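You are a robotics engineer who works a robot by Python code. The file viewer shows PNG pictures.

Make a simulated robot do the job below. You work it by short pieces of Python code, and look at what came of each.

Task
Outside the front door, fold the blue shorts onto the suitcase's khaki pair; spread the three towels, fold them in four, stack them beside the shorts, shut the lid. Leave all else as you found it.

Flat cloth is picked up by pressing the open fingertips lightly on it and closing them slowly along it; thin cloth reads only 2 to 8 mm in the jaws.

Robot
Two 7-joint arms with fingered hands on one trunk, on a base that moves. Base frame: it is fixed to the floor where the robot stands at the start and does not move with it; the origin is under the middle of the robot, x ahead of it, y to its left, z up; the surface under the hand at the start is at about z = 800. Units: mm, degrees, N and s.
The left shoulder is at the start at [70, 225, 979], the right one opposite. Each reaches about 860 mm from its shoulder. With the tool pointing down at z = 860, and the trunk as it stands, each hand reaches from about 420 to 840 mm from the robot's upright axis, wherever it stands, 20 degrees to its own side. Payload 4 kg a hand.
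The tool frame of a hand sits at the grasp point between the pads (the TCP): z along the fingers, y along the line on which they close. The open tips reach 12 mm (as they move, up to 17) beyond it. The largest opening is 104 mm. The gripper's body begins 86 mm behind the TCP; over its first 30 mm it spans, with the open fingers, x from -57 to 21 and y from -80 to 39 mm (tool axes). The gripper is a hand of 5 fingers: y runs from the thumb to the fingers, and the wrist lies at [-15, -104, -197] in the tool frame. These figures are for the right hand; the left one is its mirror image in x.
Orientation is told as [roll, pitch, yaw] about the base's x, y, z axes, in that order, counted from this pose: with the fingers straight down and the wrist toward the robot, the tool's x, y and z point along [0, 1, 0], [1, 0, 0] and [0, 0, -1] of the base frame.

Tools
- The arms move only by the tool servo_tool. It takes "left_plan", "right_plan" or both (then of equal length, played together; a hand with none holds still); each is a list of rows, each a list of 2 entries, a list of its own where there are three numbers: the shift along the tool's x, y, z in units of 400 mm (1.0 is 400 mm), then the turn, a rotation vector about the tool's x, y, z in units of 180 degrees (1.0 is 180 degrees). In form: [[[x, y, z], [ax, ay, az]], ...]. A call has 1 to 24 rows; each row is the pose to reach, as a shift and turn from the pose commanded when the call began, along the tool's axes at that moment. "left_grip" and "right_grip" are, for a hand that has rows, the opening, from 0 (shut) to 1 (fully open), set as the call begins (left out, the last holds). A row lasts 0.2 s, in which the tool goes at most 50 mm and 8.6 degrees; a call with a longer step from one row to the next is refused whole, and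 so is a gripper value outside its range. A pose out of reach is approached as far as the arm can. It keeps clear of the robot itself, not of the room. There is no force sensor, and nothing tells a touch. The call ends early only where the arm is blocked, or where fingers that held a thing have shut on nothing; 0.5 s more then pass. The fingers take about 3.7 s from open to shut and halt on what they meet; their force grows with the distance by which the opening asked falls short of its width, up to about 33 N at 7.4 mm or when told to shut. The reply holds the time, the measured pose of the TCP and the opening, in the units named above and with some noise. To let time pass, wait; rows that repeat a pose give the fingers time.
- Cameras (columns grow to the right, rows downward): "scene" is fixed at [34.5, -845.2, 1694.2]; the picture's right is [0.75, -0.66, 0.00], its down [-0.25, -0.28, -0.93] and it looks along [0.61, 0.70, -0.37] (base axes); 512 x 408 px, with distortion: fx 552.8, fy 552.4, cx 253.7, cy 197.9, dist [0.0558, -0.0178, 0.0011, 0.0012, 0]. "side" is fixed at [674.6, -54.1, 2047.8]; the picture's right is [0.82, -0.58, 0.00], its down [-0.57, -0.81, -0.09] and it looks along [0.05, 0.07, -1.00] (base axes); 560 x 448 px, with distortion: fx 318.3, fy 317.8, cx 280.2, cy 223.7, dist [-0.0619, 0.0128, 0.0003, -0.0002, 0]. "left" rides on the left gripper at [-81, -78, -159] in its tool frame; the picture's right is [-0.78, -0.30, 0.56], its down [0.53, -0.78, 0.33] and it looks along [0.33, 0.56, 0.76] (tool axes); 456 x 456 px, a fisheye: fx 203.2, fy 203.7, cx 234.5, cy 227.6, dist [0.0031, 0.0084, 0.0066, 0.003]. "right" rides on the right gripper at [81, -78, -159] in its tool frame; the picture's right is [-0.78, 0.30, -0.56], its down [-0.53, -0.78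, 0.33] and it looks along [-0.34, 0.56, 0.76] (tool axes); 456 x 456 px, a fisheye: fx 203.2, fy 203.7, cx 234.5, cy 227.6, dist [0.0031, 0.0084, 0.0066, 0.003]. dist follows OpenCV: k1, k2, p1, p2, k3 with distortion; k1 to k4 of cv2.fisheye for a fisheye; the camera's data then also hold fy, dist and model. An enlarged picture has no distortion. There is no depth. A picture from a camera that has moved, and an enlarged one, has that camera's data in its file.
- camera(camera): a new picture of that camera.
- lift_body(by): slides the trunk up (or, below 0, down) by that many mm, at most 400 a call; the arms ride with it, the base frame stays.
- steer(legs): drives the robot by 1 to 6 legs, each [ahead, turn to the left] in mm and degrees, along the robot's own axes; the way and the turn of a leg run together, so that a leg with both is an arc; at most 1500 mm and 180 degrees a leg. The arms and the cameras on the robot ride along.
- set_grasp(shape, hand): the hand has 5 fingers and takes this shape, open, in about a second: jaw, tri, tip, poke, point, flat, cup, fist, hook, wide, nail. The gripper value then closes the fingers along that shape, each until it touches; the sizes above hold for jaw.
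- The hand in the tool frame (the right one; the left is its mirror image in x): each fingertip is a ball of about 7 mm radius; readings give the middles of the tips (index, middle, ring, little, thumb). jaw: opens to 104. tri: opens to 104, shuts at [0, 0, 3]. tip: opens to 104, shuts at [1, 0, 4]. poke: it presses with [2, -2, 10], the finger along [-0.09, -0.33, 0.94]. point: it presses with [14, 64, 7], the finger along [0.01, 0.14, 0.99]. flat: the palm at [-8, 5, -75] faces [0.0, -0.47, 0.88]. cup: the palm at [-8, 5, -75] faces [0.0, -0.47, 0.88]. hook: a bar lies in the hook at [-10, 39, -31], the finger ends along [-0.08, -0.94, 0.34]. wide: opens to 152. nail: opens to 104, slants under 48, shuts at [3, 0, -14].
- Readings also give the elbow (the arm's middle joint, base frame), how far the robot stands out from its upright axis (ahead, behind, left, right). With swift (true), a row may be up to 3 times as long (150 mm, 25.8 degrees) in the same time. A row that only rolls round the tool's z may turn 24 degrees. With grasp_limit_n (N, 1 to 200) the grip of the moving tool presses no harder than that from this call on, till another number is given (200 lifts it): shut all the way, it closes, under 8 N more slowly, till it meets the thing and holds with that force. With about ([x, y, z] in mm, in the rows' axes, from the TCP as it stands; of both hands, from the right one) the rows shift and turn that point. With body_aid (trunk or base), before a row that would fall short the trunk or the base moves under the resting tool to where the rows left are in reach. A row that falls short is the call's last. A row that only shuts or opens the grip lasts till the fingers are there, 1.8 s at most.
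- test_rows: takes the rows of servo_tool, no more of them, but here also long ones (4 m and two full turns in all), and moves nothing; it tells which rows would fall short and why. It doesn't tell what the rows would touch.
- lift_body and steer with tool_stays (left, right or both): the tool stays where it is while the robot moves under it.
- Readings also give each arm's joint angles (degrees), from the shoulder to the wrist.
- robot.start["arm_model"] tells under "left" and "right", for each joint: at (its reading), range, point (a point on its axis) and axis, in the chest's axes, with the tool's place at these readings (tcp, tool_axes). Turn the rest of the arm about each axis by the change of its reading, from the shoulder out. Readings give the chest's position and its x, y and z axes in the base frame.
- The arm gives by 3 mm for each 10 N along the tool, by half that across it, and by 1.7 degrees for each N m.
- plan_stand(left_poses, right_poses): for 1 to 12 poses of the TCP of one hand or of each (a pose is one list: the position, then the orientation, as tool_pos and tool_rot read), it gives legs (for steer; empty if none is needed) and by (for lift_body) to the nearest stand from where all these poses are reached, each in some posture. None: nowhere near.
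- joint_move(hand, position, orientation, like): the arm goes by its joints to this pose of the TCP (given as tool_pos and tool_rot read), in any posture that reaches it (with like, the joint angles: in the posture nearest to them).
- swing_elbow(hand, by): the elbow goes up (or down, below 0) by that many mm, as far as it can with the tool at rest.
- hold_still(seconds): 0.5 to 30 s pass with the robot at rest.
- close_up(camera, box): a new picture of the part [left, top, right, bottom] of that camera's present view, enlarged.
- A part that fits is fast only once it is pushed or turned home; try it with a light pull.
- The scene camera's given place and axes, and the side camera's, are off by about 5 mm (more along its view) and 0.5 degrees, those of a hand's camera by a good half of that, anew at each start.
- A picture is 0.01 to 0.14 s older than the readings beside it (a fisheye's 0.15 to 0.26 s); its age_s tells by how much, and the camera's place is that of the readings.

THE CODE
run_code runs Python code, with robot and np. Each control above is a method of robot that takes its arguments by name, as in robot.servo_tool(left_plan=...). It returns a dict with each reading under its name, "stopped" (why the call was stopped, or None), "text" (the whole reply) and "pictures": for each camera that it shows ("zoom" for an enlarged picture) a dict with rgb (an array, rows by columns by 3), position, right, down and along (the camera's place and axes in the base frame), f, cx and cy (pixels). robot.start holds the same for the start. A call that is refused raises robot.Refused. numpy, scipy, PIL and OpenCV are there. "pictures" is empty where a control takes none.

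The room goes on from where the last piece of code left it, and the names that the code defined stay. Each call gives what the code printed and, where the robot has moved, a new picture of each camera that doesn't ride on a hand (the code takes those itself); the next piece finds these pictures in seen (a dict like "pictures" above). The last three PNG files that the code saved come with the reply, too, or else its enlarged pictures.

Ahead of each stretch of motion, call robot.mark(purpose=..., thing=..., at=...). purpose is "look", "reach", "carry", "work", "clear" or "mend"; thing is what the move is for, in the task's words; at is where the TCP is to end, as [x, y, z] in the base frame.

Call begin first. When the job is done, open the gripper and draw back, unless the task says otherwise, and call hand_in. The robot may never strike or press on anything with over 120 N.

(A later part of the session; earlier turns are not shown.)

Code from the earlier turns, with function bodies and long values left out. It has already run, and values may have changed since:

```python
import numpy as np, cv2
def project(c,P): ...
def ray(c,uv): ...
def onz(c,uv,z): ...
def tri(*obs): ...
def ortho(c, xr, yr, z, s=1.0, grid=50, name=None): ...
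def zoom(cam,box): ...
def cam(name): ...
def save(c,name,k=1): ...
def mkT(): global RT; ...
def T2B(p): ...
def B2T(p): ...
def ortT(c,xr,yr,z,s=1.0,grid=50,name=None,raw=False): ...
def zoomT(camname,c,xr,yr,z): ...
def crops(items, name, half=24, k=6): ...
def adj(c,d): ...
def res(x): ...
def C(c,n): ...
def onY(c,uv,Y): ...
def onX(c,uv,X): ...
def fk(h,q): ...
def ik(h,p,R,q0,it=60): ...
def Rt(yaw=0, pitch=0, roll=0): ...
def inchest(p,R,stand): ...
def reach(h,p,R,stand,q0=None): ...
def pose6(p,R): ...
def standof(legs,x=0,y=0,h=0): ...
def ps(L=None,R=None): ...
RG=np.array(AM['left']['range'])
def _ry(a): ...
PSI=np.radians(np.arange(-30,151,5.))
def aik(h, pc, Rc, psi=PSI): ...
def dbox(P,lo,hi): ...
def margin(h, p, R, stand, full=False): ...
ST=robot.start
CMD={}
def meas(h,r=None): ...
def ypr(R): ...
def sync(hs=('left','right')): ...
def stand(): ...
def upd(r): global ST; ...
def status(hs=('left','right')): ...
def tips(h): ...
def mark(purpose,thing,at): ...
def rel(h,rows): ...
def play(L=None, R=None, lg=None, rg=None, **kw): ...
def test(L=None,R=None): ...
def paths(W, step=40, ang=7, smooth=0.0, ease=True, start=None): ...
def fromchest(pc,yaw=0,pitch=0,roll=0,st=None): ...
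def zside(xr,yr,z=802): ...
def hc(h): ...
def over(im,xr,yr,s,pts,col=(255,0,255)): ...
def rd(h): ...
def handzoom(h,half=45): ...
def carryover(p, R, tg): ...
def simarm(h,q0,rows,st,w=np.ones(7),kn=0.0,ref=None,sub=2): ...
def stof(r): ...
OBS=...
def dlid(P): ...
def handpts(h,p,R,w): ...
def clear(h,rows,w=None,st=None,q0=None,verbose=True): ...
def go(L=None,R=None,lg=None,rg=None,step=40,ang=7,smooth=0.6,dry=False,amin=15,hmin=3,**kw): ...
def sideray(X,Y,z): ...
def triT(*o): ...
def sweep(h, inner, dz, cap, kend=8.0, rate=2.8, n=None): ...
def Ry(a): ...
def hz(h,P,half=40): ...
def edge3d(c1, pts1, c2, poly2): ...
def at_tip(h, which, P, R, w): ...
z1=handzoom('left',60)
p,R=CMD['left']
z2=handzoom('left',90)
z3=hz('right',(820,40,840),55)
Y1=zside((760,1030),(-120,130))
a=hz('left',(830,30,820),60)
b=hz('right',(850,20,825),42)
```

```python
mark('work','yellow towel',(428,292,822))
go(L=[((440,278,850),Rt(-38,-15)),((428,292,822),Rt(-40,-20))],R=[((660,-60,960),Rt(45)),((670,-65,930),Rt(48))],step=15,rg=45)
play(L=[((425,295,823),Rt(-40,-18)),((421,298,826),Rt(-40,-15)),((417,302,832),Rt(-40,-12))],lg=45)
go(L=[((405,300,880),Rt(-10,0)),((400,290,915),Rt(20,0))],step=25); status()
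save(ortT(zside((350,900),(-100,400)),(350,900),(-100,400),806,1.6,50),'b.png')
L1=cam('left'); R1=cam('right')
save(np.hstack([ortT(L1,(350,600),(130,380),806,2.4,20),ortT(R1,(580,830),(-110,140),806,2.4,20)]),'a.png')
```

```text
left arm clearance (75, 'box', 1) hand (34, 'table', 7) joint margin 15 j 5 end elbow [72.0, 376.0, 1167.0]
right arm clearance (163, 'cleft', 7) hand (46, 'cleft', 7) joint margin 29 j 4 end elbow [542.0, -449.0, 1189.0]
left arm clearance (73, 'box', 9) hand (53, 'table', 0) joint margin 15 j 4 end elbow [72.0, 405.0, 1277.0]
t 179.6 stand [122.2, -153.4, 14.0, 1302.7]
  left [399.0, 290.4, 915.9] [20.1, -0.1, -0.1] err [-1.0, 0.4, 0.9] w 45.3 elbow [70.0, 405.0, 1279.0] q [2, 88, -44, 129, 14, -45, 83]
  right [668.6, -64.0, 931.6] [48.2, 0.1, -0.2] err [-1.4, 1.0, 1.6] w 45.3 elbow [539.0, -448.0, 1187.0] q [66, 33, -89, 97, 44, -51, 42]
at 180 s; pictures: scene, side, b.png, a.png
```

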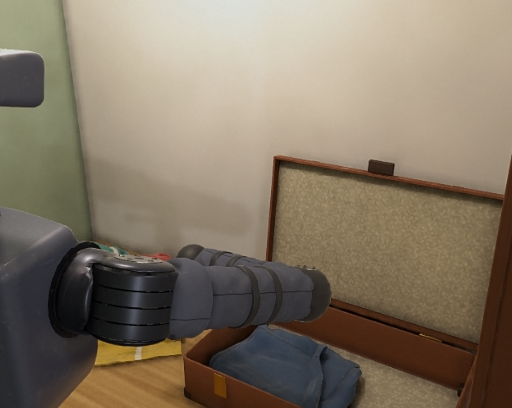

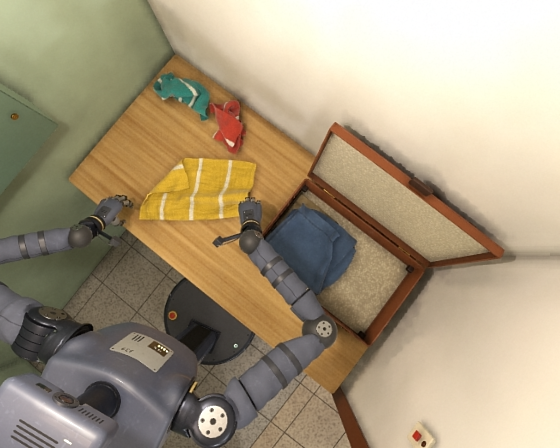

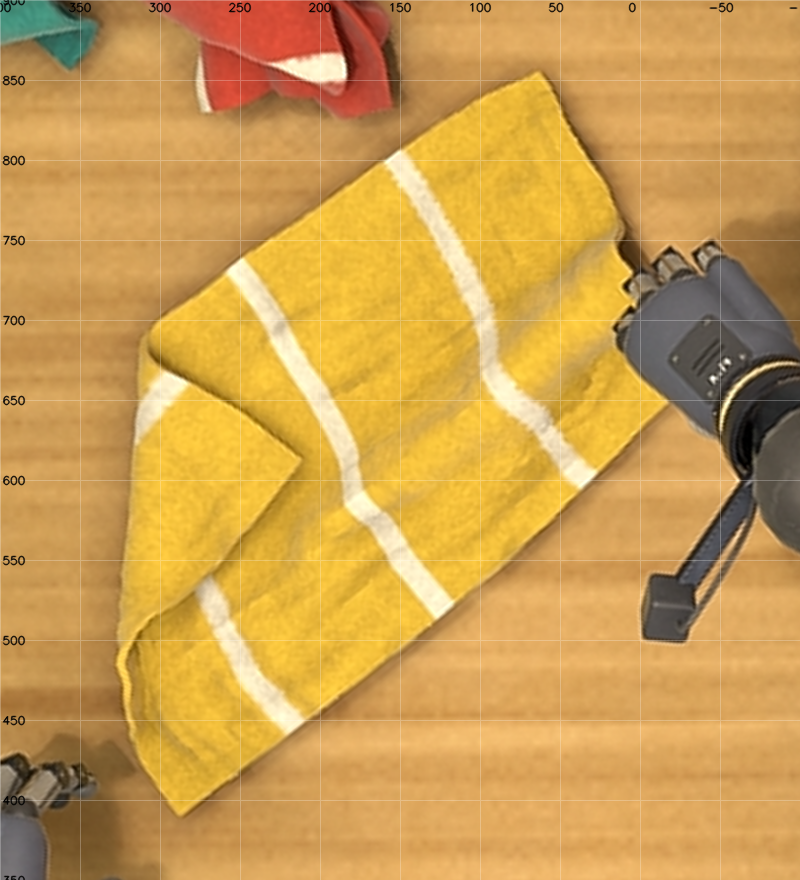

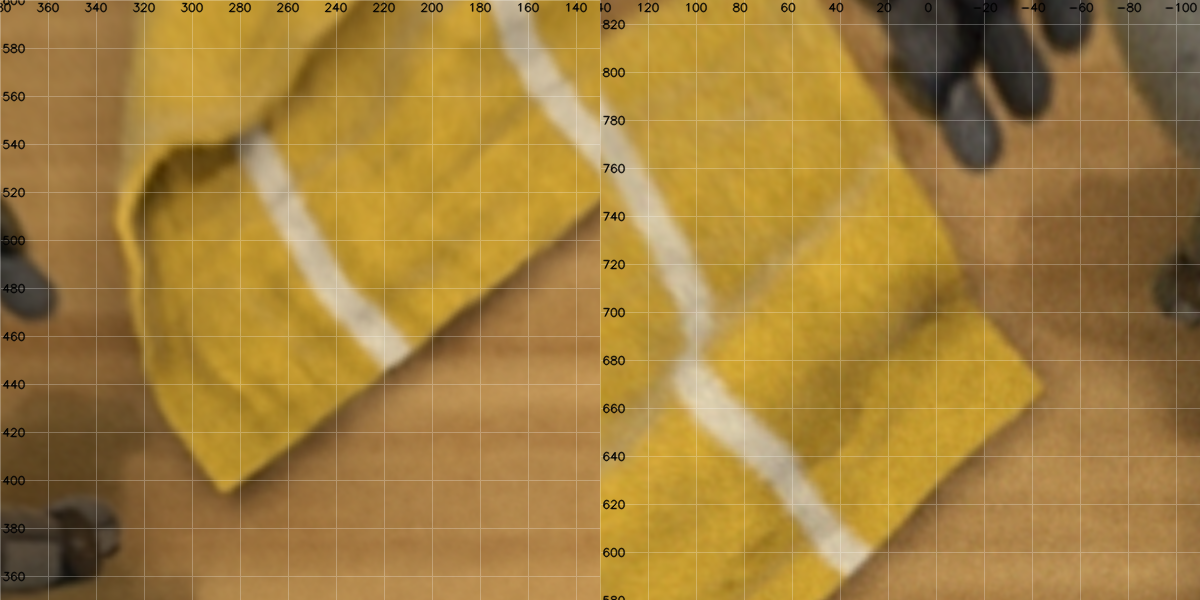

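```python
sync()
def dirs(yaw):
    a=np.radians(yaw); return np.array([np.cos(a),np.sin(a),0]),np.array([np.sin(a),-np.cos(a),0])   # ahead, to the right
def Z(p,z): return np.array([p[0],p[1],z],float)
n,e=dirs(40); A=np.array([394,287,0.]); Cc=np.array([669,-44,0.])
pl=A+28*e+35*n; pr=Cc-28*e+35*n
mark('reach','yellow towel',Z(pr,815))
go(L=[(Z(pl,845),Rt(40,-1)),(Z(pl,814.3),Rt(40,-1))],R=[(Z(pr,850),Rt(40,-1)),(Z(pr,814.3),Rt(40,-1))],lg=38,rg=38,step=[25,9]); print(rd('left')); print(rd('right'))
mark('work','yellow towel',Z(pr,815))
play(L=[CMD['left']]*2,R=[CMD['right']]*2,lg=0,rg=0); print(rd('left')); print(rd('right'))
save(np.hstack([handzoom('left',60)['rgb'],handzoom('right',60)['rgb']]),'a.png',1.2)
```

```text
left arm clearance (74, 'box', 0) hand (37, 'table', 9) joint margin 16 j 4 end elbow [93.0, 362.0, 1132.0]
right arm clearance (60, 'cleft', 9) hand (37, 'table', 9) joint margin 39 j 2 end elbow [518.0, -359.0, 1117.0]
l cmdz 814.3 err [-0.5, 0.3, 1.1] rot [-0.2, -0.0, 0.3] w 36.0 tipz [5.2, 3.3, 0.5, -11.4, 2.6] tipy [25.3, 25.8, -26.6]
r cmdz 814.3 err [-0.4, 0.1, 0.3] rot [-0.2, 0.2, 0.1] w 36.9 tipz [4.2, 3.4, -0.1, -11.9, 2.8] tipy [26.8, 25.5, -25.9]
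l cmdz 814.3 err [0.4, -0.5, 1.0] rot [-0.2, -0.1, 0.3] w 0.0 tipz [4.1, 4.0, 0.3, -12.0, 3.2] tipy [3.3, 4.1, -9.8]
r cmdz 814.3 err [0.2, -0.2, 0.5] rot [-0.2, 0.2, 0.2] w 0.0 tipz [4.3, 3.8, 0.8, -11.7, 2.6] tipy [8.4, 3.7, -7.8]
at 185 s; pictures: scene, side, a.png
```

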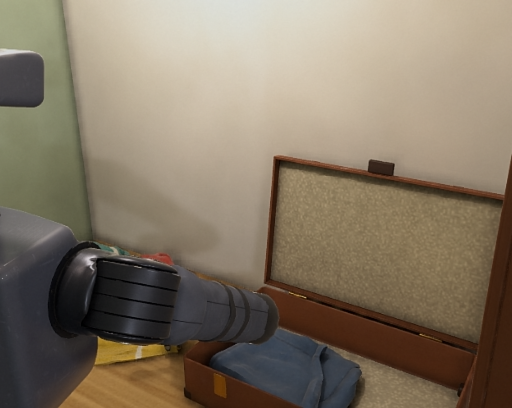

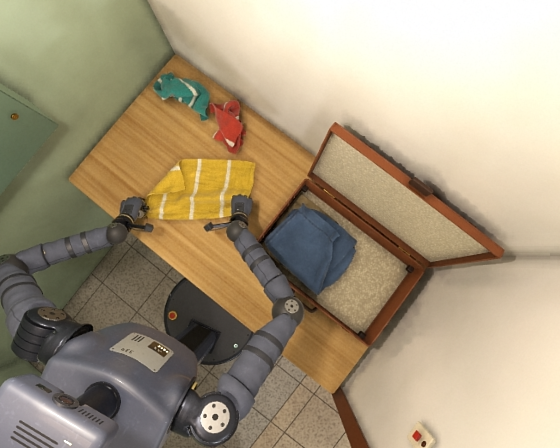

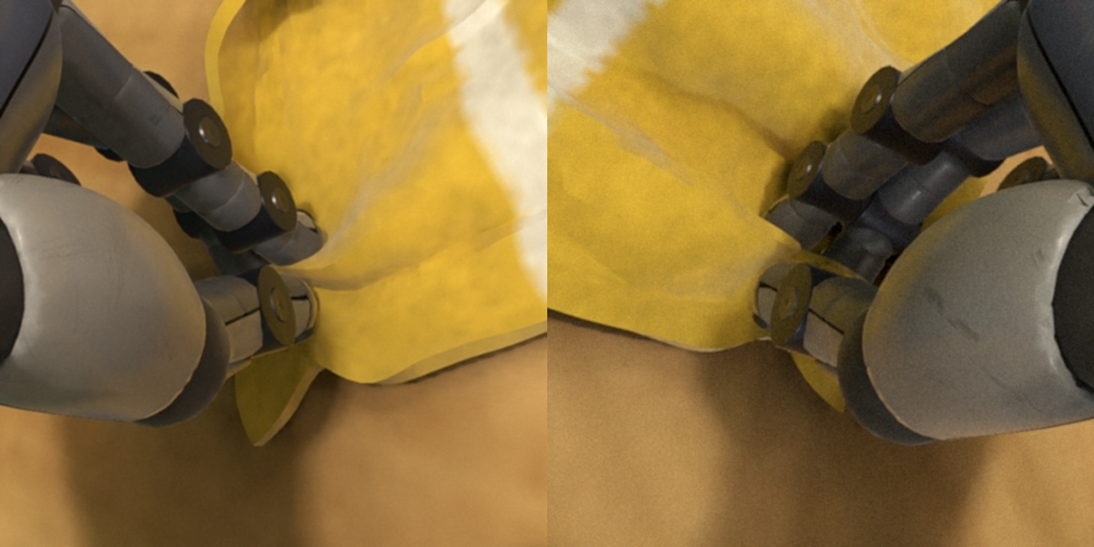

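```python
def pair(c,yaw,half,z,pitch=0,yin=0):
    n,e=dirs(yaw); c=Z(c,z); return (c-half*e,Rt(yaw-yin,pitch)),(c+half*e,Rt(yaw+yin,pitch))
def go2(ps,**kw): return go(L=[p[0] for p in ps],R=[p[1] for p in ps],**kw)
c0=(pl+pr)/2
mark('work','yellow towel',pair((700,272),32,190,1060)[1][0])
go2([pair(c0,40,187.5,830),pair((620,200),37,190,960,-10),pair((700,272),32,191,1065,-20)],step=[8,22,25]); status(); print(rd('left')); print(rd('right'))
save(np.hstack([cam('left')['rgb'],cam('right')['rgb']]),'b.png',1.3)
```

```text
left arm clearance (82, 'box', 15) hand (41, 'table', 0) joint margin 26 j 4 end elbow [142.0, 396.0, 1202.0]
right arm clearance (65, 'cleft', 0) hand (41, 'table', 0) joint margin 27 j 2 end elbow [554.0, -279.0, 1218.0]
t 189.2 stand [122.5, -153.3, 14.0, 1302.8]
  left [599.2, 433.0, 1063.9] [32.0, -19.8, -0.0] err [0.4, -1.0, -1.1] w 0.0 elbow [143.0, 396.0, 1200.0] q [32, 69, -34, 103, 28, -55, 56]
  right [802.1, 108.6, 1064.8] [31.9, -20.0, 0.0] err [0.9, -1.4, -0.2] w 0.0 elbow [555.0, -281.0, 1218.0] q [75, 4, -80, 63, 28, -50, 57]
l cmdz 1065.0 err [0.4, -1.0, -1.1] rot [0.2, 0.0, -0.0] w 0.0 tipz [4.1, 3.7, 0.3, -12.0, 3.2] tipy [3.3, 3.8, -9.0]
r cmdz 1065.0 err [0.9, -1.4, -0.2] rot [0.0, -0.0, 0.1] w 0.0 tipz [4.3, 4.0, 0.8, -11.7, 2.6] tipy [8.4, 4.8, -7.8]
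at 189 s; pictures: scene, side, b.png
```

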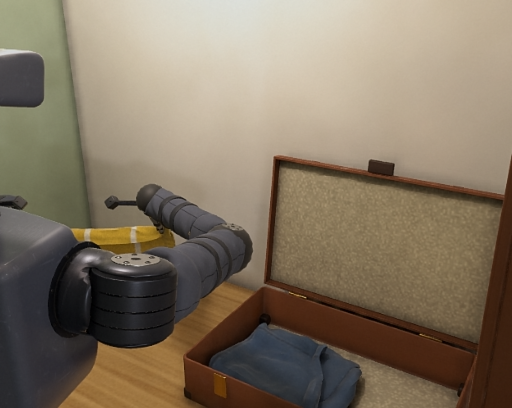

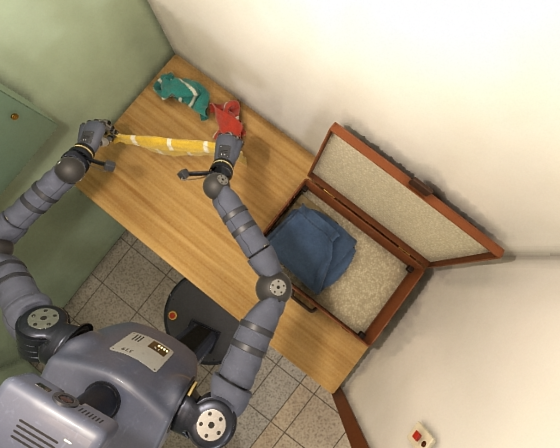

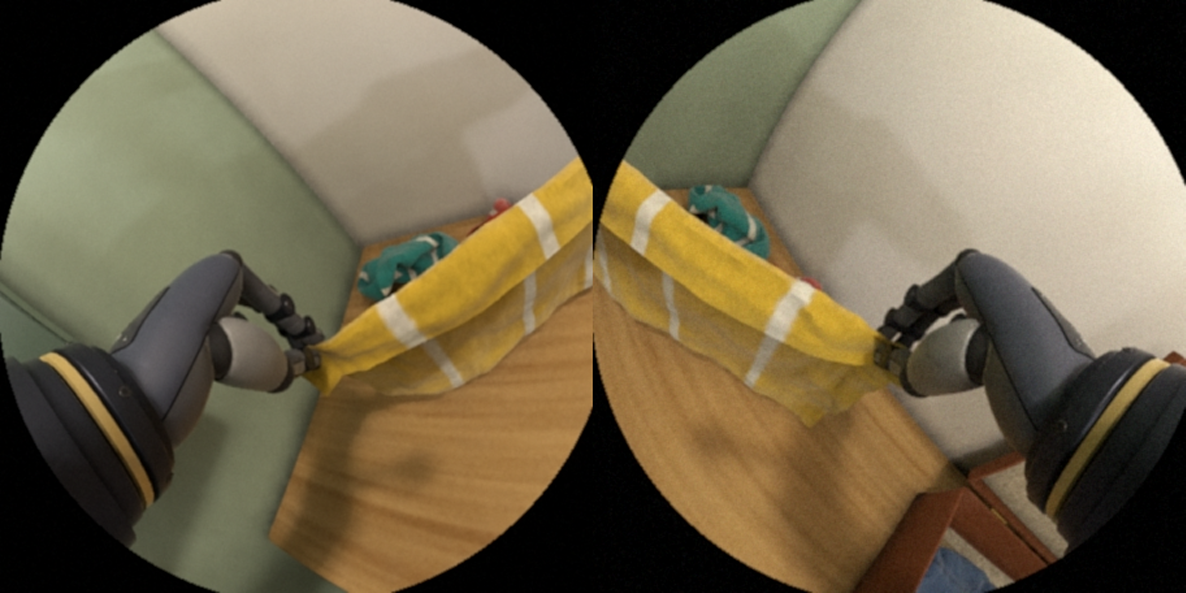

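```python
n,e=dirs(32); cf=np.array([516,160,0.])
ps=[pair((695,269),32,191,1020,-18),pair(cf+120*n,32,191,950,-8),pair(cf-18*n,32,190,878,10),pair(cf-14*n,32,189,850,15),pair(cf,32,188,822,8)]
go2(ps,step=[20,20,20,12,9],smooth=0.7); status()
save(ortT(zside((330,900),(-110,520)),(330,900),(-110,520),804,1.5,50),'b.png')
save(np.hstack([cam('left')['rgb'],cam('right')['rgb']]),'a.png',1.3)
```

```text
left arm clearance (79, 'box', 15) hand (41, 'table', 22) joint margin 25 j 4 end elbow [86.0, 384.0, 1179.0]
right arm clearance (87, 'front', 22) hand (41, 'table', 22) joint margin 26 j 2 end elbow [516.0, -349.0, 1115.0]
t 198.0 stand [122.1, -153.4, 14.0, 1303.3]
  left [415.8, 319.6, 821.4] [32.0, 8.0, -0.0] err [-0.6, 0.1, -0.6] w 0.0 elbow [86.0, 384.0, 1179.0] q [5, 70, -44, 110, 24, -50, 72]
  right [615.6, 0.8, 820.9] [32.0, 7.7, 0.3] err [-0.1, 0.2, -1.1] w 0.0 elbow [514.0, -350.0, 1112.0] q [54, 14, -90, 81, 30, -61, 63]
at 198 s; pictures: scene, side, b.png, a.png
```

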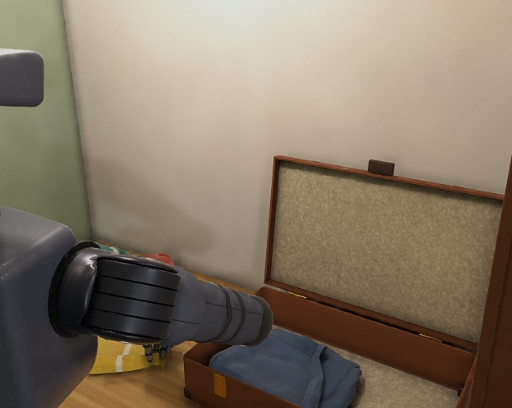

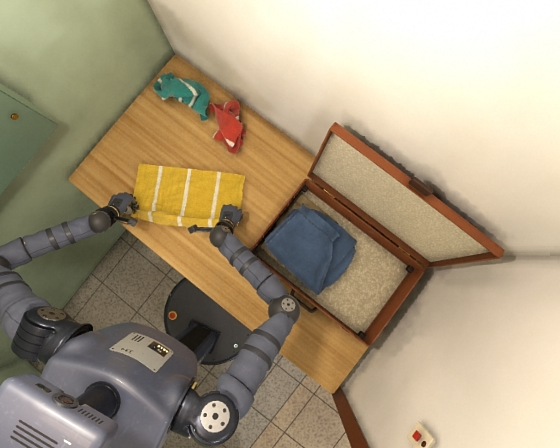

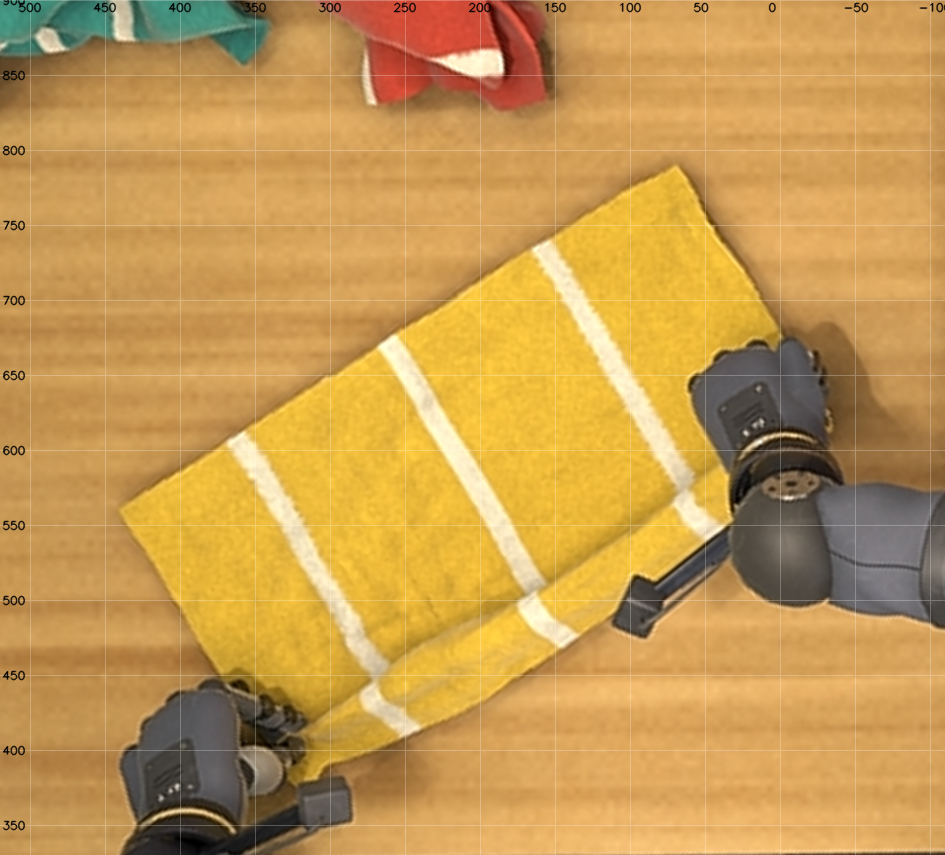

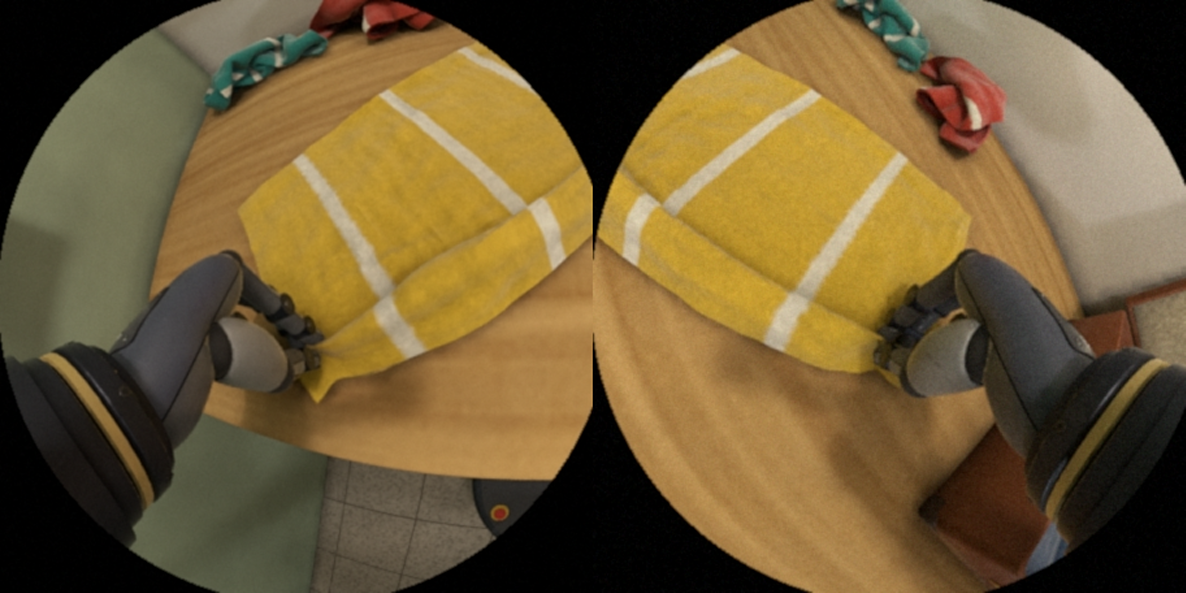

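```python
go2([pair(cf-4*n,32,188,815.2,-1)],step=4,ang=4); print(rd('left')); print(rd('right'))
mark('clear','yellow towel',pair(cf-30*n,32,188,860)[1][0])
rows=[pair(cf-(4+3.4*i)*n,32,188,814.8,-1) for i in range(1,10)]
play(L=[r[0] for r in rows],R=[r[1] for r in rows],lg=46,rg=46)
go2([pair(cf-35*n,32,188,840,0),pair(cf+40*n,32,205,885,0)],step=[12,25]); status()
Y2=zside((330,900),(-110,520)); save(ortT(Y2,(330,900),(-110,520),804,1.5,50),'b.png')
L1=cam('left'); R1=cam('right')
save(np.hstack([ortT(L1,(330,630),(220,480),804,2.2,20),ortT(R1,(540,840),(-100,160),804,2.2,20)]),'a.png')
```

```text
left arm clearance (95, 'box', 0) hand (38, 'table', 3) joint margin 32 j 4 end elbow [70.0, 378.0, 1172.0]
right arm clearance (68, 'cleft', 3) hand (38, 'table', 3) joint margin 37 j 2 end elbow [503.0, -369.0, 1098.0]
l cmdz 815.2 err [0.3, 0.6, 2.9] rot [-0.2, 0.1, -0.0] w 0.0 tipz [4.1, 3.7, 0.3, -12.0, 3.2] tipy [3.3, 3.8, -9.0]
r cmdz 815.2 err [0.3, 0.9, 1.7] rot [-0.4, 0.5, -0.0] w 0.0 tipz [4.3, 3.9, 0.8, -11.7, 2.6] tipy [8.4, 4.5, -7.8]
left arm clearance (81, 'box', 6) hand (43, 'table', 0) joint margin 25 j 4 end elbow [80.0, 397.0, 1221.0]
right arm clearance (79, 'front', 0) hand (43, 'table', 0) joint margin 40 j 2 end elbow [530.0, -363.0, 1137.0]
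t 203.4 stand [122.4, -153.4, 14.0, 1301.8]
  left [441.4, 354.9, 884.4] [32.0, 0.2, 0.0] err [0.1, -0.2, -0.6] w 45.3 elbow [79.0, 396.0, 1219.0] q [4, 78, -39, 114, 22, -49, 76]
  right [658.7, 7.1, 884.2] [32.0, -0.1, 0.4] err [0.1, -0.2, -0.8] w 41.5 elbow [531.0, -365.0, 1138.0] q [59, 17, -88, 86, 28, -61, 64]
at 203 s; pictures: scene, side, b.png, a.png
```

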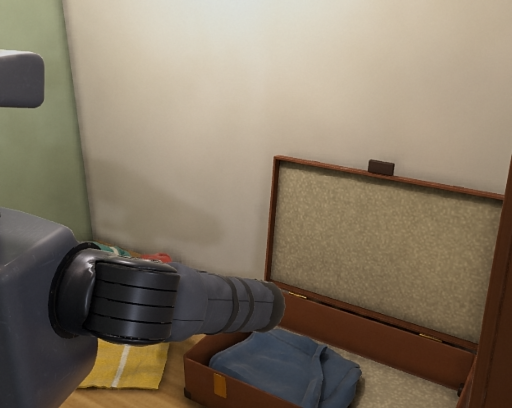

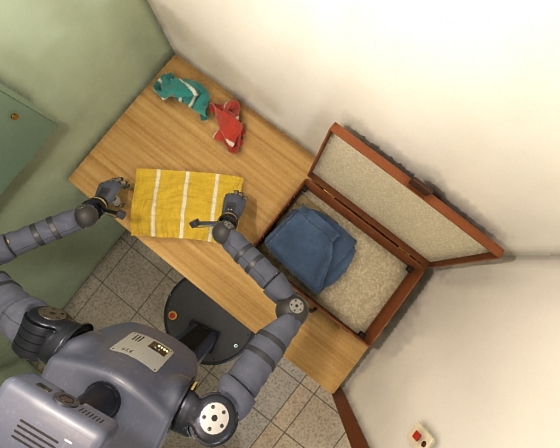

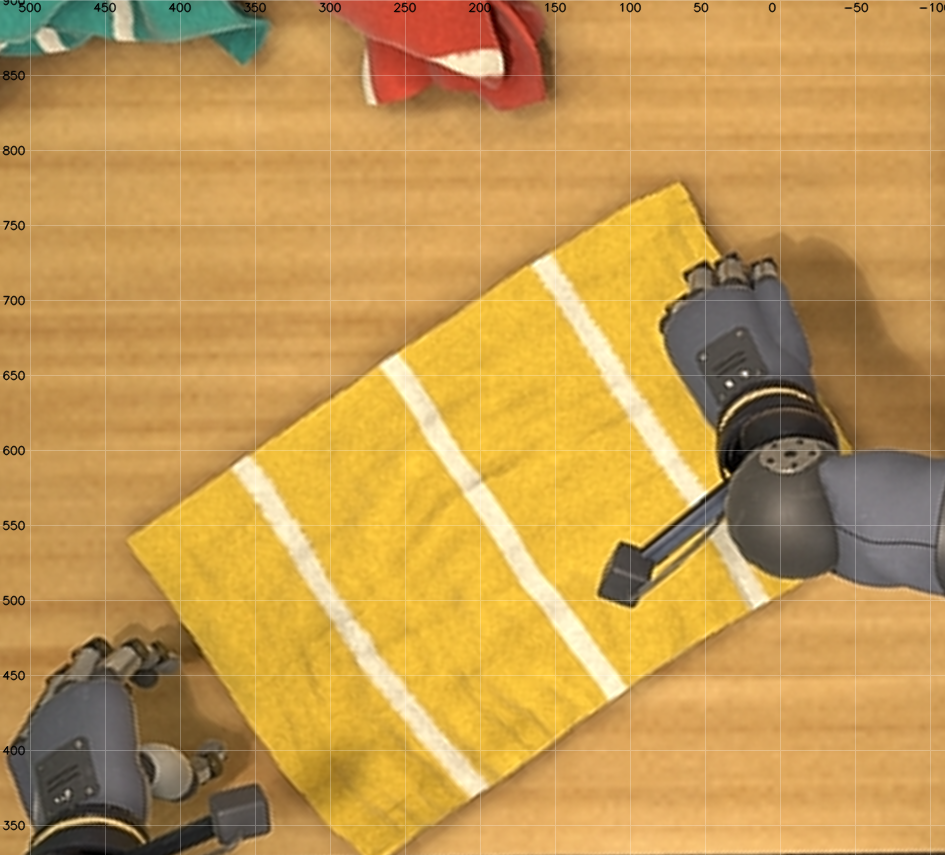

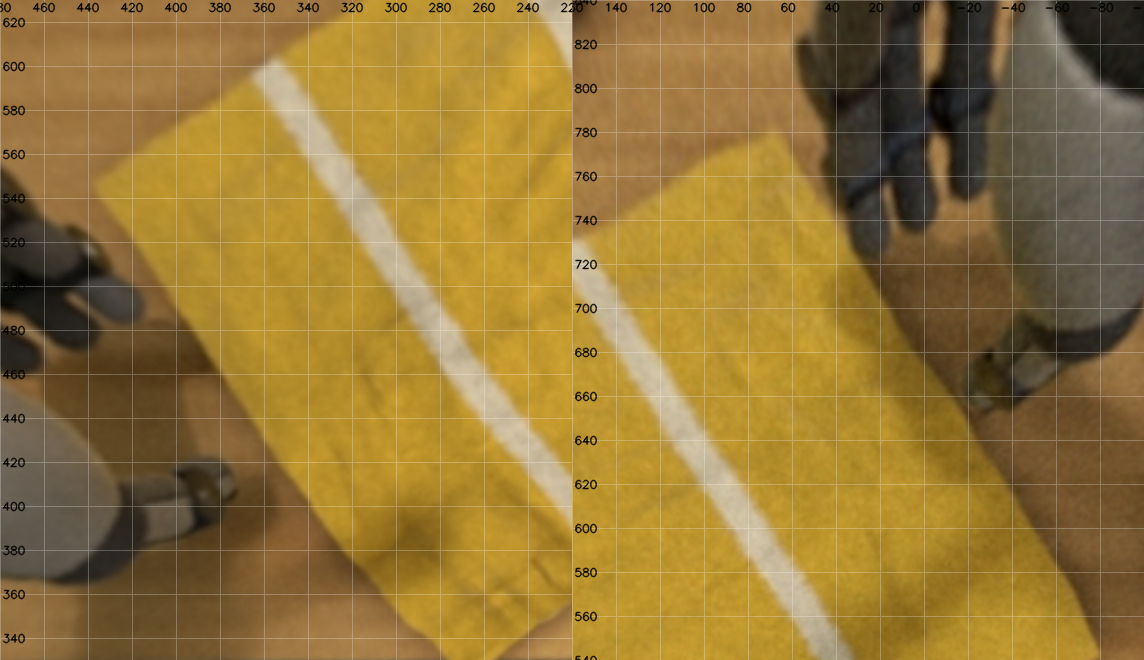

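```python
def cmask(im,col):
    hsv=cv2.cvtColor(im,cv2.COLOR_RGB2HSV); H,S_,V=[hsv[...,i].astype(int) for i in range(3)]
    r,g,b_=[im[...,i].astype(float)+1 for i in range(3)]
    if col=='yellow': m=(H>=21)&(H<=32)&(S_>150)
    if col=='red': m=((H<8)|(H>170))&(S_>110)
    if col=='green': m=(H>60)&(H<100)&(S_>60)
    return m
save(np.hstack([ortT(L1,(290,590),(220,480),804,2.2,20),ortT(R1,(500,800),(-120,140),804,2.2,20)]),'a.png')
```

```text
at 203 s; pictures: a.png
```

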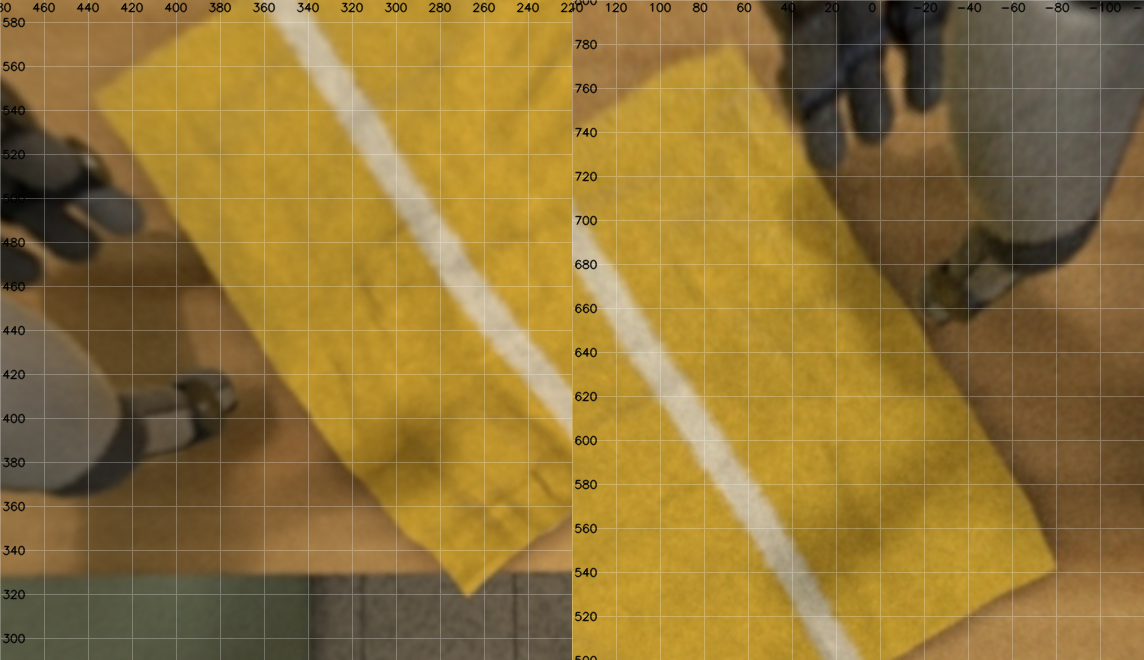

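```python
def midfold(ML,MR,Wd,thing,shift=(-40,-30),w=32,zc=814.0,inset=27,check=True):
    global FC
    ML=np.array([*ML,0.]); MR=np.array([*MR,0.]); d=MR-ML; yaw=np.degrees(np.arctan2(d[0],-d[1])); n,e=dirs(yaw); c=(ML+MR)/2; half=np.linalg.norm(d)/2-inset
    mark('reach',thing,pair(c,yaw,half,zc)[1][0])
    go2([pair(c,yaw,half,845,-1),pair(c,yaw,half,zc,-1)],lg=w,rg=w,step=[25,9]); print(rd('left')); print(rd('right'))
    mark('work',thing,pair(c+shift[0]*n+shift[1]*e,yaw,half,822)[1][0])
    play(L=[CMD['left']]*2,R=[CMD['right']]*2,lg=0,rg=0); print(rd('left')); print(rd('right'))
    cf=c+shift[0]*n+shift[1]*e; h=Wd/2-20
    go2([pair(c,yaw,half+0.5,828),pair(c,yaw,half+3,815+h*0.75,-5),pair(cf+(h+30)*n,yaw,half+4,815+h+22,-12)],step=[7,16,22])
    FC=(cf,yaw,half,h)
def midlay(pend=-25):
    cf,yaw,half,h=FC; n,e=dirs(yaw)
    go2([pair(cf+(h+24)*n,yaw,half+4,815+h-8,-14),pair(cf+(h*0.5)*n,yaw,half+4,815+h*0.55,-18),pair(cf+16*n,yaw,half+2,826,pend)],step=16,ang=5)
sync()
midfold((432,352),(661,-7),280,'yellow towel'); status()
save(np.hstack([cam('left')['rgb'],cam('right')['rgb']]),'a.png',1.3)
```

```text
left arm clearance (84, 'box', 0) hand (36, 'table', 6) joint margin 30 j 4 end elbow [86.0, 372.0, 1152.0]
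right arm clearance (67, 'cleft', 6) hand (36, 'table', 6) joint margin 36 j 2 end elbow [510.0, -345.0, 1106.0]
l cmdz 814.0 err [-0.1, 0.4, 1.0] rot [-0.2, -0.0, 0.3] w 31.9 tipz [4.1, 3.8, -1.0, -12.5, 2.8] tipy [23.3, 22.9, -23.5]
r cmdz 814.0 err [0.3, -0.0, 0.7] rot [0.1, 0.1, 0.1] w 31.0 tipz [3.4, 4.6, -0.3, -11.9, 3.4] tipy [23.4, 22.9, -24.0]
l cmdz 814.0 err [-0.5, 0.3, 1.3] rot [-0.2, -0.0, 0.2] w 0.0 tipz [5.1, 4.1, 1.1, -11.8, 3.0] tipy [6.2, 1.7, -7.1]
r cmdz 814.0 err [0.0, -0.3, 1.4] rot [0.1, -0.0, 0.0] w 0.0 tipz [3.8, 3.6, 0.0, -12.0, 4.2] tipy [3.5, 4.1, -7.9]
left arm clearance (80, 'box', 10) hand (40, 'table', 0) joint margin 24 j 4 end elbow [97.0, 397.0, 1213.0]
right arm clearance (70, 'cleft', 0) hand (40, 'table', 0) joint margin 28 j 2 end elbow [538.0, -292.0, 1166.0]
t 211.3 stand [122.2, -152.9, 14.0, 1302.5]
  left [520.9, 416.9, 957.3] [32.3, -12.3, -0.1] err [-0.1, -0.2, 0.3] w 0.0 elbow [95.0, 398.0, 1214.0] q [13, 75, -34, 108, 22, -46, 69]
  right [725.8, 96.9, 957.1] [32.5, -11.8, -0.1] err [0.6, 0.0, 0.1] w 0.0 elbow [538.0, -292.0, 1165.0] q [65, 5, -84, 71, 24, -55, 62]
at 211 s; pictures: scene, side, a.png
```

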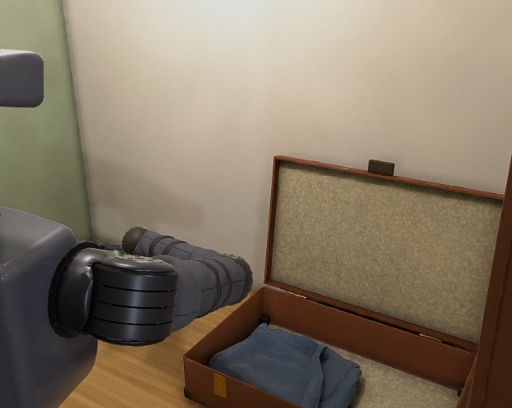

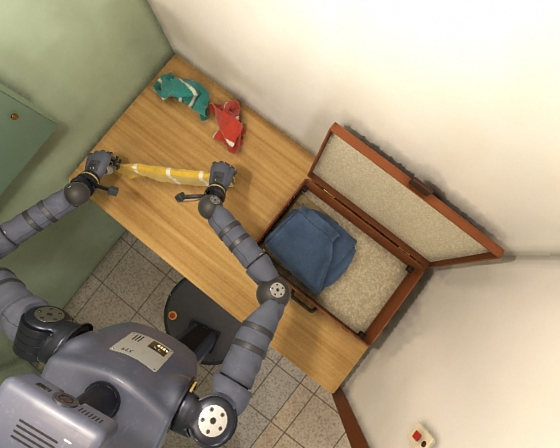

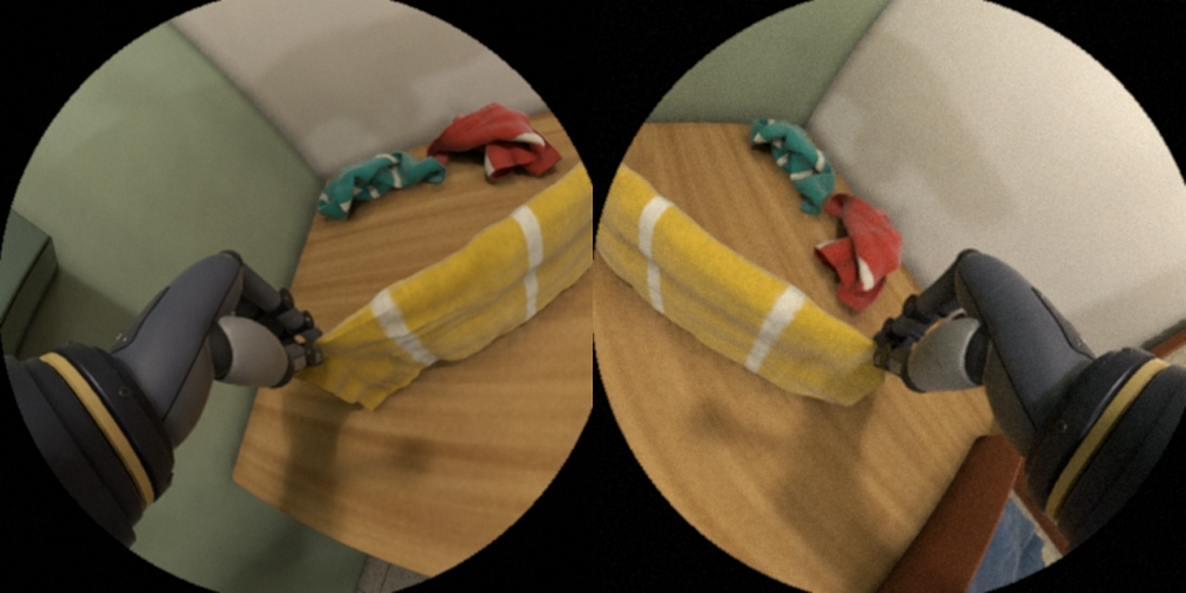

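```python
midlay()
def midrelease(thing,pend=-25):
    cf,yaw,half,h=FC; n,e=dirs(yaw)
    mark('clear',thing,pair(cf,yaw,half,890)[1][0])
    rows=[pair(cf+(16-3*i)*n,yaw,half+2,826+0.6*i,pend) for i in range(1,6)]
    play(L=[r[0] for r in rows],R=[r[1] for r in rows],lg=28,rg=28)
    return [pair(cf-14*n,yaw,half+2,850,pend+4)]
ps=midrelease('yellow towel'); cf,yaw,half,h=FC
go2(ps+[pair(cf-10*n,yaw,half,910,0)],step=[12,25]); status()
Y2=zside((330,900),(-110,520)); save(ortT(Y2,(330,900),(-110,520),808,1.5,50),'b.png')
L1=cam('left'); R1=cam('right')
save(np.hstack([L1['rgb'],R1['rgb']]),'a.png',1.3)
```

```text
left arm clearance (81, 'box', 0) hand (35, 'table', 13) joint margin 30 j 4 end elbow [24.0, 354.0, 1151.0]
right arm clearance (64, 'cleft', 13) hand (35, 'table', 13) joint margin 28 j 2 end elbow [467.0, -376.0, 1059.0]
left arm clearance (73, 'box', 6) hand (40, 'table', 0) joint margin 17 j 4 end elbow [69.0, 405.0, 1287.0]
right arm clearance (77, 'front', 0) hand (40, 'table', 0) joint margin 40 j 2 end elbow [520.0, -365.0, 1120.0]
t 221.7 stand [122.3, -153.2, 14.0, 1302.9]
  left [388.1, 327.5, 910.4] [32.3, 0.2, 0.1] err [-0.1, -0.2, 0.4] w 29.1 elbow [69.0, 406.0, 1288.0] q [-17, 90, -27, 127, 14, -49, 94]
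  right [587.9, 14.3, 910.6] [32.3, 0.2, -0.3] err [-0.2, 0.1, 0.6] w 30.4 elbow [520.0, -363.0, 1121.0] q [55, 16, -85, 99, 23, -74, 68]
at 222 s; pictures: scene, side, b.png, a.png
```

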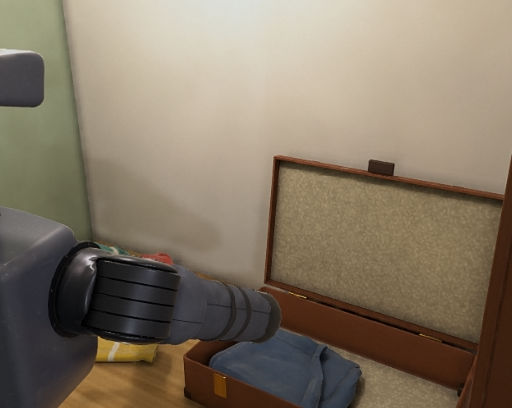

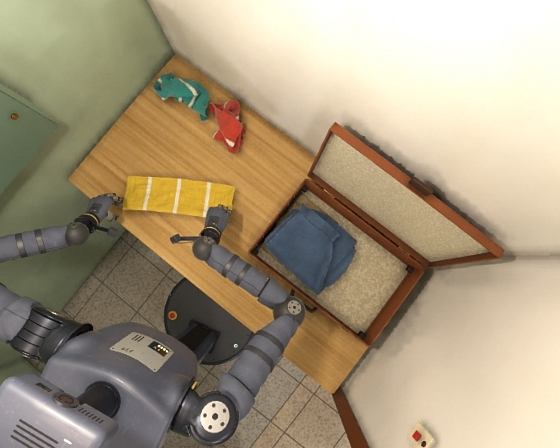

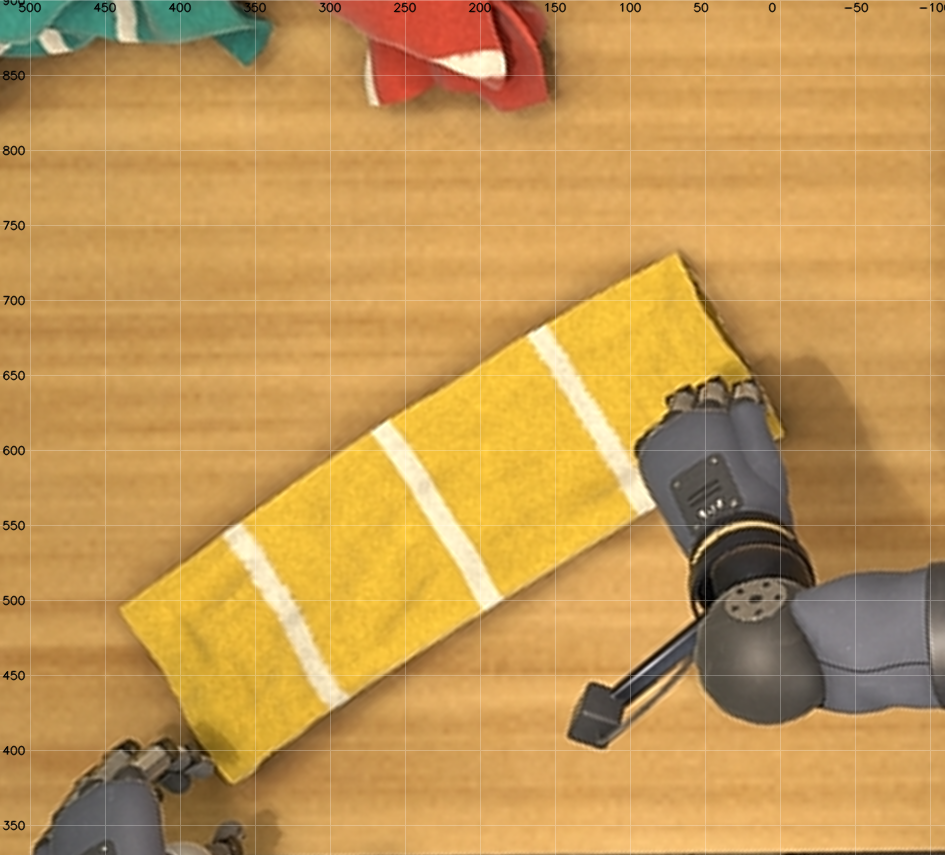

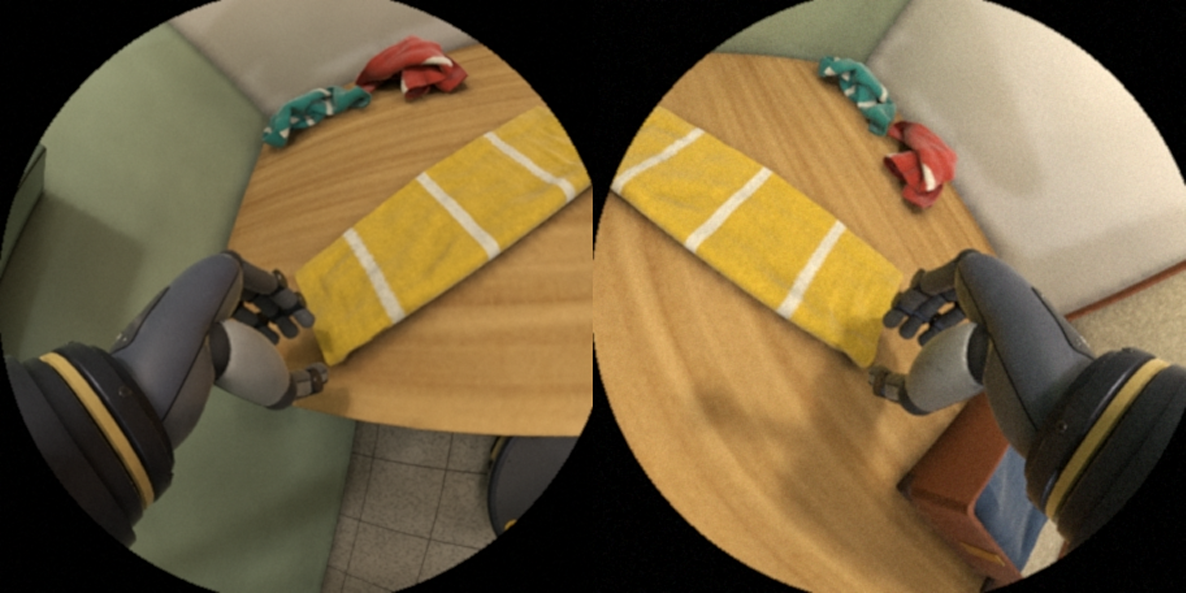

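```python
def margin(h,p,R,stand,full=False):
    pc,Rc,Rz=inchest(p,R,stand); s=aik(h,pc,Rc)
    if s is None: return (-99,None) if full else -99
    Q,E,W,d=s; jm=np.minimum(Q-RG[:,0],RG[:,1]-Q); jm[:,3]=np.minimum(RG[3,1]-Q[:,3],(641-d)/2); jm[:,1]=np.minimum(Q[:,1]+10,RG[1,1]-Q[:,1])
    t=np.linspace(0,1,5)[:,None,None]; FA=E*(1-t)+W*t
    lo,hi=(-80,-150,-230),(185,150,120)
    cm=np.minimum(dbox(FA,lo,hi).min(0)-50,dbox((W+pc)/2,lo,hi)-55)
    FT=FA@Rz.T+[stand[0],stand[1],stand[3]]
    rm=np.minimum.reduce([dbox(FT,*v) for v in OBS.values()]+[dlid(FT)]).min(0)-55
    m=np.minimum(jm.min(1),np.minimum(cm,rm)/3); i=np.argmax(m)
    if full: return round(float(m[i]),1),dict(q=Q[i].round().tolist(),psi=round(np.degrees(PSI[i])),ok=np.degrees(PSI[m>4][[0,-1]]).round().tolist() if (m>4).any() else None,E=FT[0,i].round().tolist(),d=round(d),cm=round(cm[i]),rm=round(rm[i]))
    return float(m[i])
print('pick')
for st in [(122,-153,14,1302),(122,-153,0,1302),(200,-135,5,1302),(200,-135,-8,1302)]:
    print(st,round(margin('left',(705,70,815),Rt(-70,3),st)),round(margin('right',(615,25,815),Rt(20,-6),st)))
print('case')
res_=[]
for X in (120,170,220):
  for Y in (-135,-200,-280,-350):
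    for hd in (-45,-35,-25,-15,-5):
      for zc in (1250,1350):
        st=(X,Y,hd,zc)
        P=[('left',(850,-510,1240),Rt(-20,-15)),('right',(850,-610,1240),Rt(50,-10)),('left',(625,-510,1030),Rt(-20,0)),('right',(625,-610,1030),Rt(50,0)),('left',(805,-505,830),Rt(-15,5)),('right',(825,-605,830),Rt(55,8))]
        m=[round(margin(*p,st)) for p in P]; res_.append((min(m),st,m))
for r_ in sorted(res_,reverse=True)[:12]: print(r_)
```

```text
pick
(122, -153, 14, 1302) 8 20
(122, -153, 0, 1302) 31 4
(200, -135, 5, 1302) 50 14
(200, -135, -8, 1302) 54 3
case
(-12, (220, -280, -5, 1250), [2, -12, 1, -3, -8, 5])
(-12, (220, -280, -15, 1250), [17, -12, 11, -3, 9, 5])
(-12, (220, -350, -5, 1350), [17, -12, 13, -3, -1, 5])
(-12, (220, -350, -5, 1250), [15, -12, 12, -6, 7, 5])
(-12, (220, -350, -15, 1250), [29, -12, 22, -3, 22, 5])
(-12, (170, -350, -5, 1250), [11, -12, 14, -3, 1, 5])
(-99, (220, -135, -5, 1350), [-99, -12, -27, -3, -99, -99])
(-99, (220, -135, -5, 1250), [-99, -12, -26, -3, -99, -99])
(-99, (220, -135, -15, 1350), [-15, -99, -14, -3, -99, -99])
(-99, (220, -135, -15, 1250), [-99, -99, -13, -3, -99, -99])
(-99, (220, -135, -25, 1350), [6, -99, -1, -3, -99, -99])
(-99, (220, -135, -25, 1250), [2, -99, 0, -3, -99, -99])
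at 222 s; pictures: none, as the robot has not moved
```

```python
res_=[]
for X in (150,200,250):
  for Y in (-100,-150,-200,-250):
    for hd in (-45,-35,-25,-15):
      for zc in (1250,1330):
        st=(X,Y,hd,zc)
        P=[('left',(850,-512,1240),Rt(-55,-15)),('right',(850,-608,1240),Rt(12,-10)),('left',(625,-512,1030),Rt(-55,0)),('right',(625,-608,1030),Rt(12,0)),('left',(815,-512,830),Rt(-55,0)),('right',(815,-608,830),Rt(12,5))]
        m=[round(margin(*p,st)) for p in P]; res_.append((min(m),st,m))
for r_ in sorted(res_,reverse=True)[:12]: print(r_)
print('pick')
res_=[]
for X in (150,200,250):
  for Y in (-150,-100,-50):
    for hd in (-25,-15,-5,5):
        st=(X,Y,hd,1302)
        res_.append((st,[round(margin('left',(700,75,815),Rt(yl,0),st)) for yl in (-80,-95,-110)],[round(margin('right',(615,25,815),Rt(yr,0),st)) for yr in (0,-15,-30)]))
for r_ in res_:
    if r_[1][1]>5 and r_[2][1]>0: print(r_)
```

```text
(13, (250, -200, -25, 1250), [28, 13, 18, 14, 18, 16])
(13, (250, -250, -25, 1330), [39, 13, 26, 15, 22, 14])
(11, (250, -250, -35, 1250), [49, 13, 21, 11, 38, 11])
(8, (250, -250, -15, 1250), [22, 13, 14, 8, 12, 16])
(8, (250, -250, -25, 1250), [37, 13, 26, 8, 27, 16])
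(8, (200, -250, -25, 1250), [35, 13, 30, 12, 25, 8])
(6, (250, -150, -25, 1250), [19, 13, 10, 15, 6, 13])
(6, (250, -200, -25, 1330), [30, 13, 18, 15, 11, 6])
(6, (200, -250, -15, 1250), [18, 13, 17, 8, 6, 16])
(5, (250, -250, -15, 1330), [24, 13, 15, 15, 5, 16])
(4, (250, -200, -35, 1250), [44, 13, 30, 15, 34, 4])
(1, (200, -200, -25, 1250), [26, 13, 21, 15, 14, 1])
pick
((150, -100, 5, 1302), [32, 20, 9], [13, 8, 3])
((150, -50, -5, 1302), [47, 38, 27], [11, 6, 1])
((150, -50, 5, 1302), [33, 21, 10], [21, 17, 12])
((200, -100, 5, 1302), [47, 42, 31], [13, 8, 4])
((200, -50, -5, 1302), [48, 47, 48], [13, 8, 3])
((200, -50, 5, 1302), [41, 38, 32], [22, 17, 12])
((250, -100, 5, 1302), [48, 48, 45], [13, 8, 4])
((250, -50, -15, 1302), [42, 47, 44], [7, 2, -3])
((250, -50, -5, 1302), [48, 48, 45], [13, 9, 4])
((250, -50, 5, 1302), [43, 43, 40], [17, 15, 10])
at 222 s; pictures: none, as the robot has not moved
```

```python
for st in [(122,-153,14,1302),(122,-153,14,1200),(122,-153,20,1200),(170,-141,14,1302),(200,-134,14,1302),(200,-134,14,1250),(240,-124,14,1302),(250,-200,20,1302),(250,-200,28,1302)]:
    print(st,[round(margin('left',(700,75,815),Rt(yl,0),st)) for yl in (-80,-95,-110)],[round(margin('right',(615,25,815),Rt(yr,0),st)) for yr in (0,-15,-30)])
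save(ortT(R1,(570,770),(-40,160),808,4,20),'a.png')
```

```text
(122, -153, 14, 1302) [1, -99, -99] [13, 8, 2]
(122, -153, 14, 1200) [21, 8, -99] [16, 11, 6]
(122, -153, 20, 1200) [9, -99, -99] [23, 18, 13]
(170, -141, 14, 1302) [23, 11, 0] [15, 10, 5]
(200, -134, 14, 1302) [36, 24, 14] [16, 11, 6]
(200, -134, 14, 1250) [40, 35, 25] [17, 12, 7]
(240, -124, 14, 1302) [42, 37, 32] [17, 12, 7]
(250, -200, 20, 1302) [39, 29, 19] [9, 4, -1]
(250, -200, 28, 1302) [26, 15, 5] [16, 11, 7]
at 222 s; pictures: a.png
```

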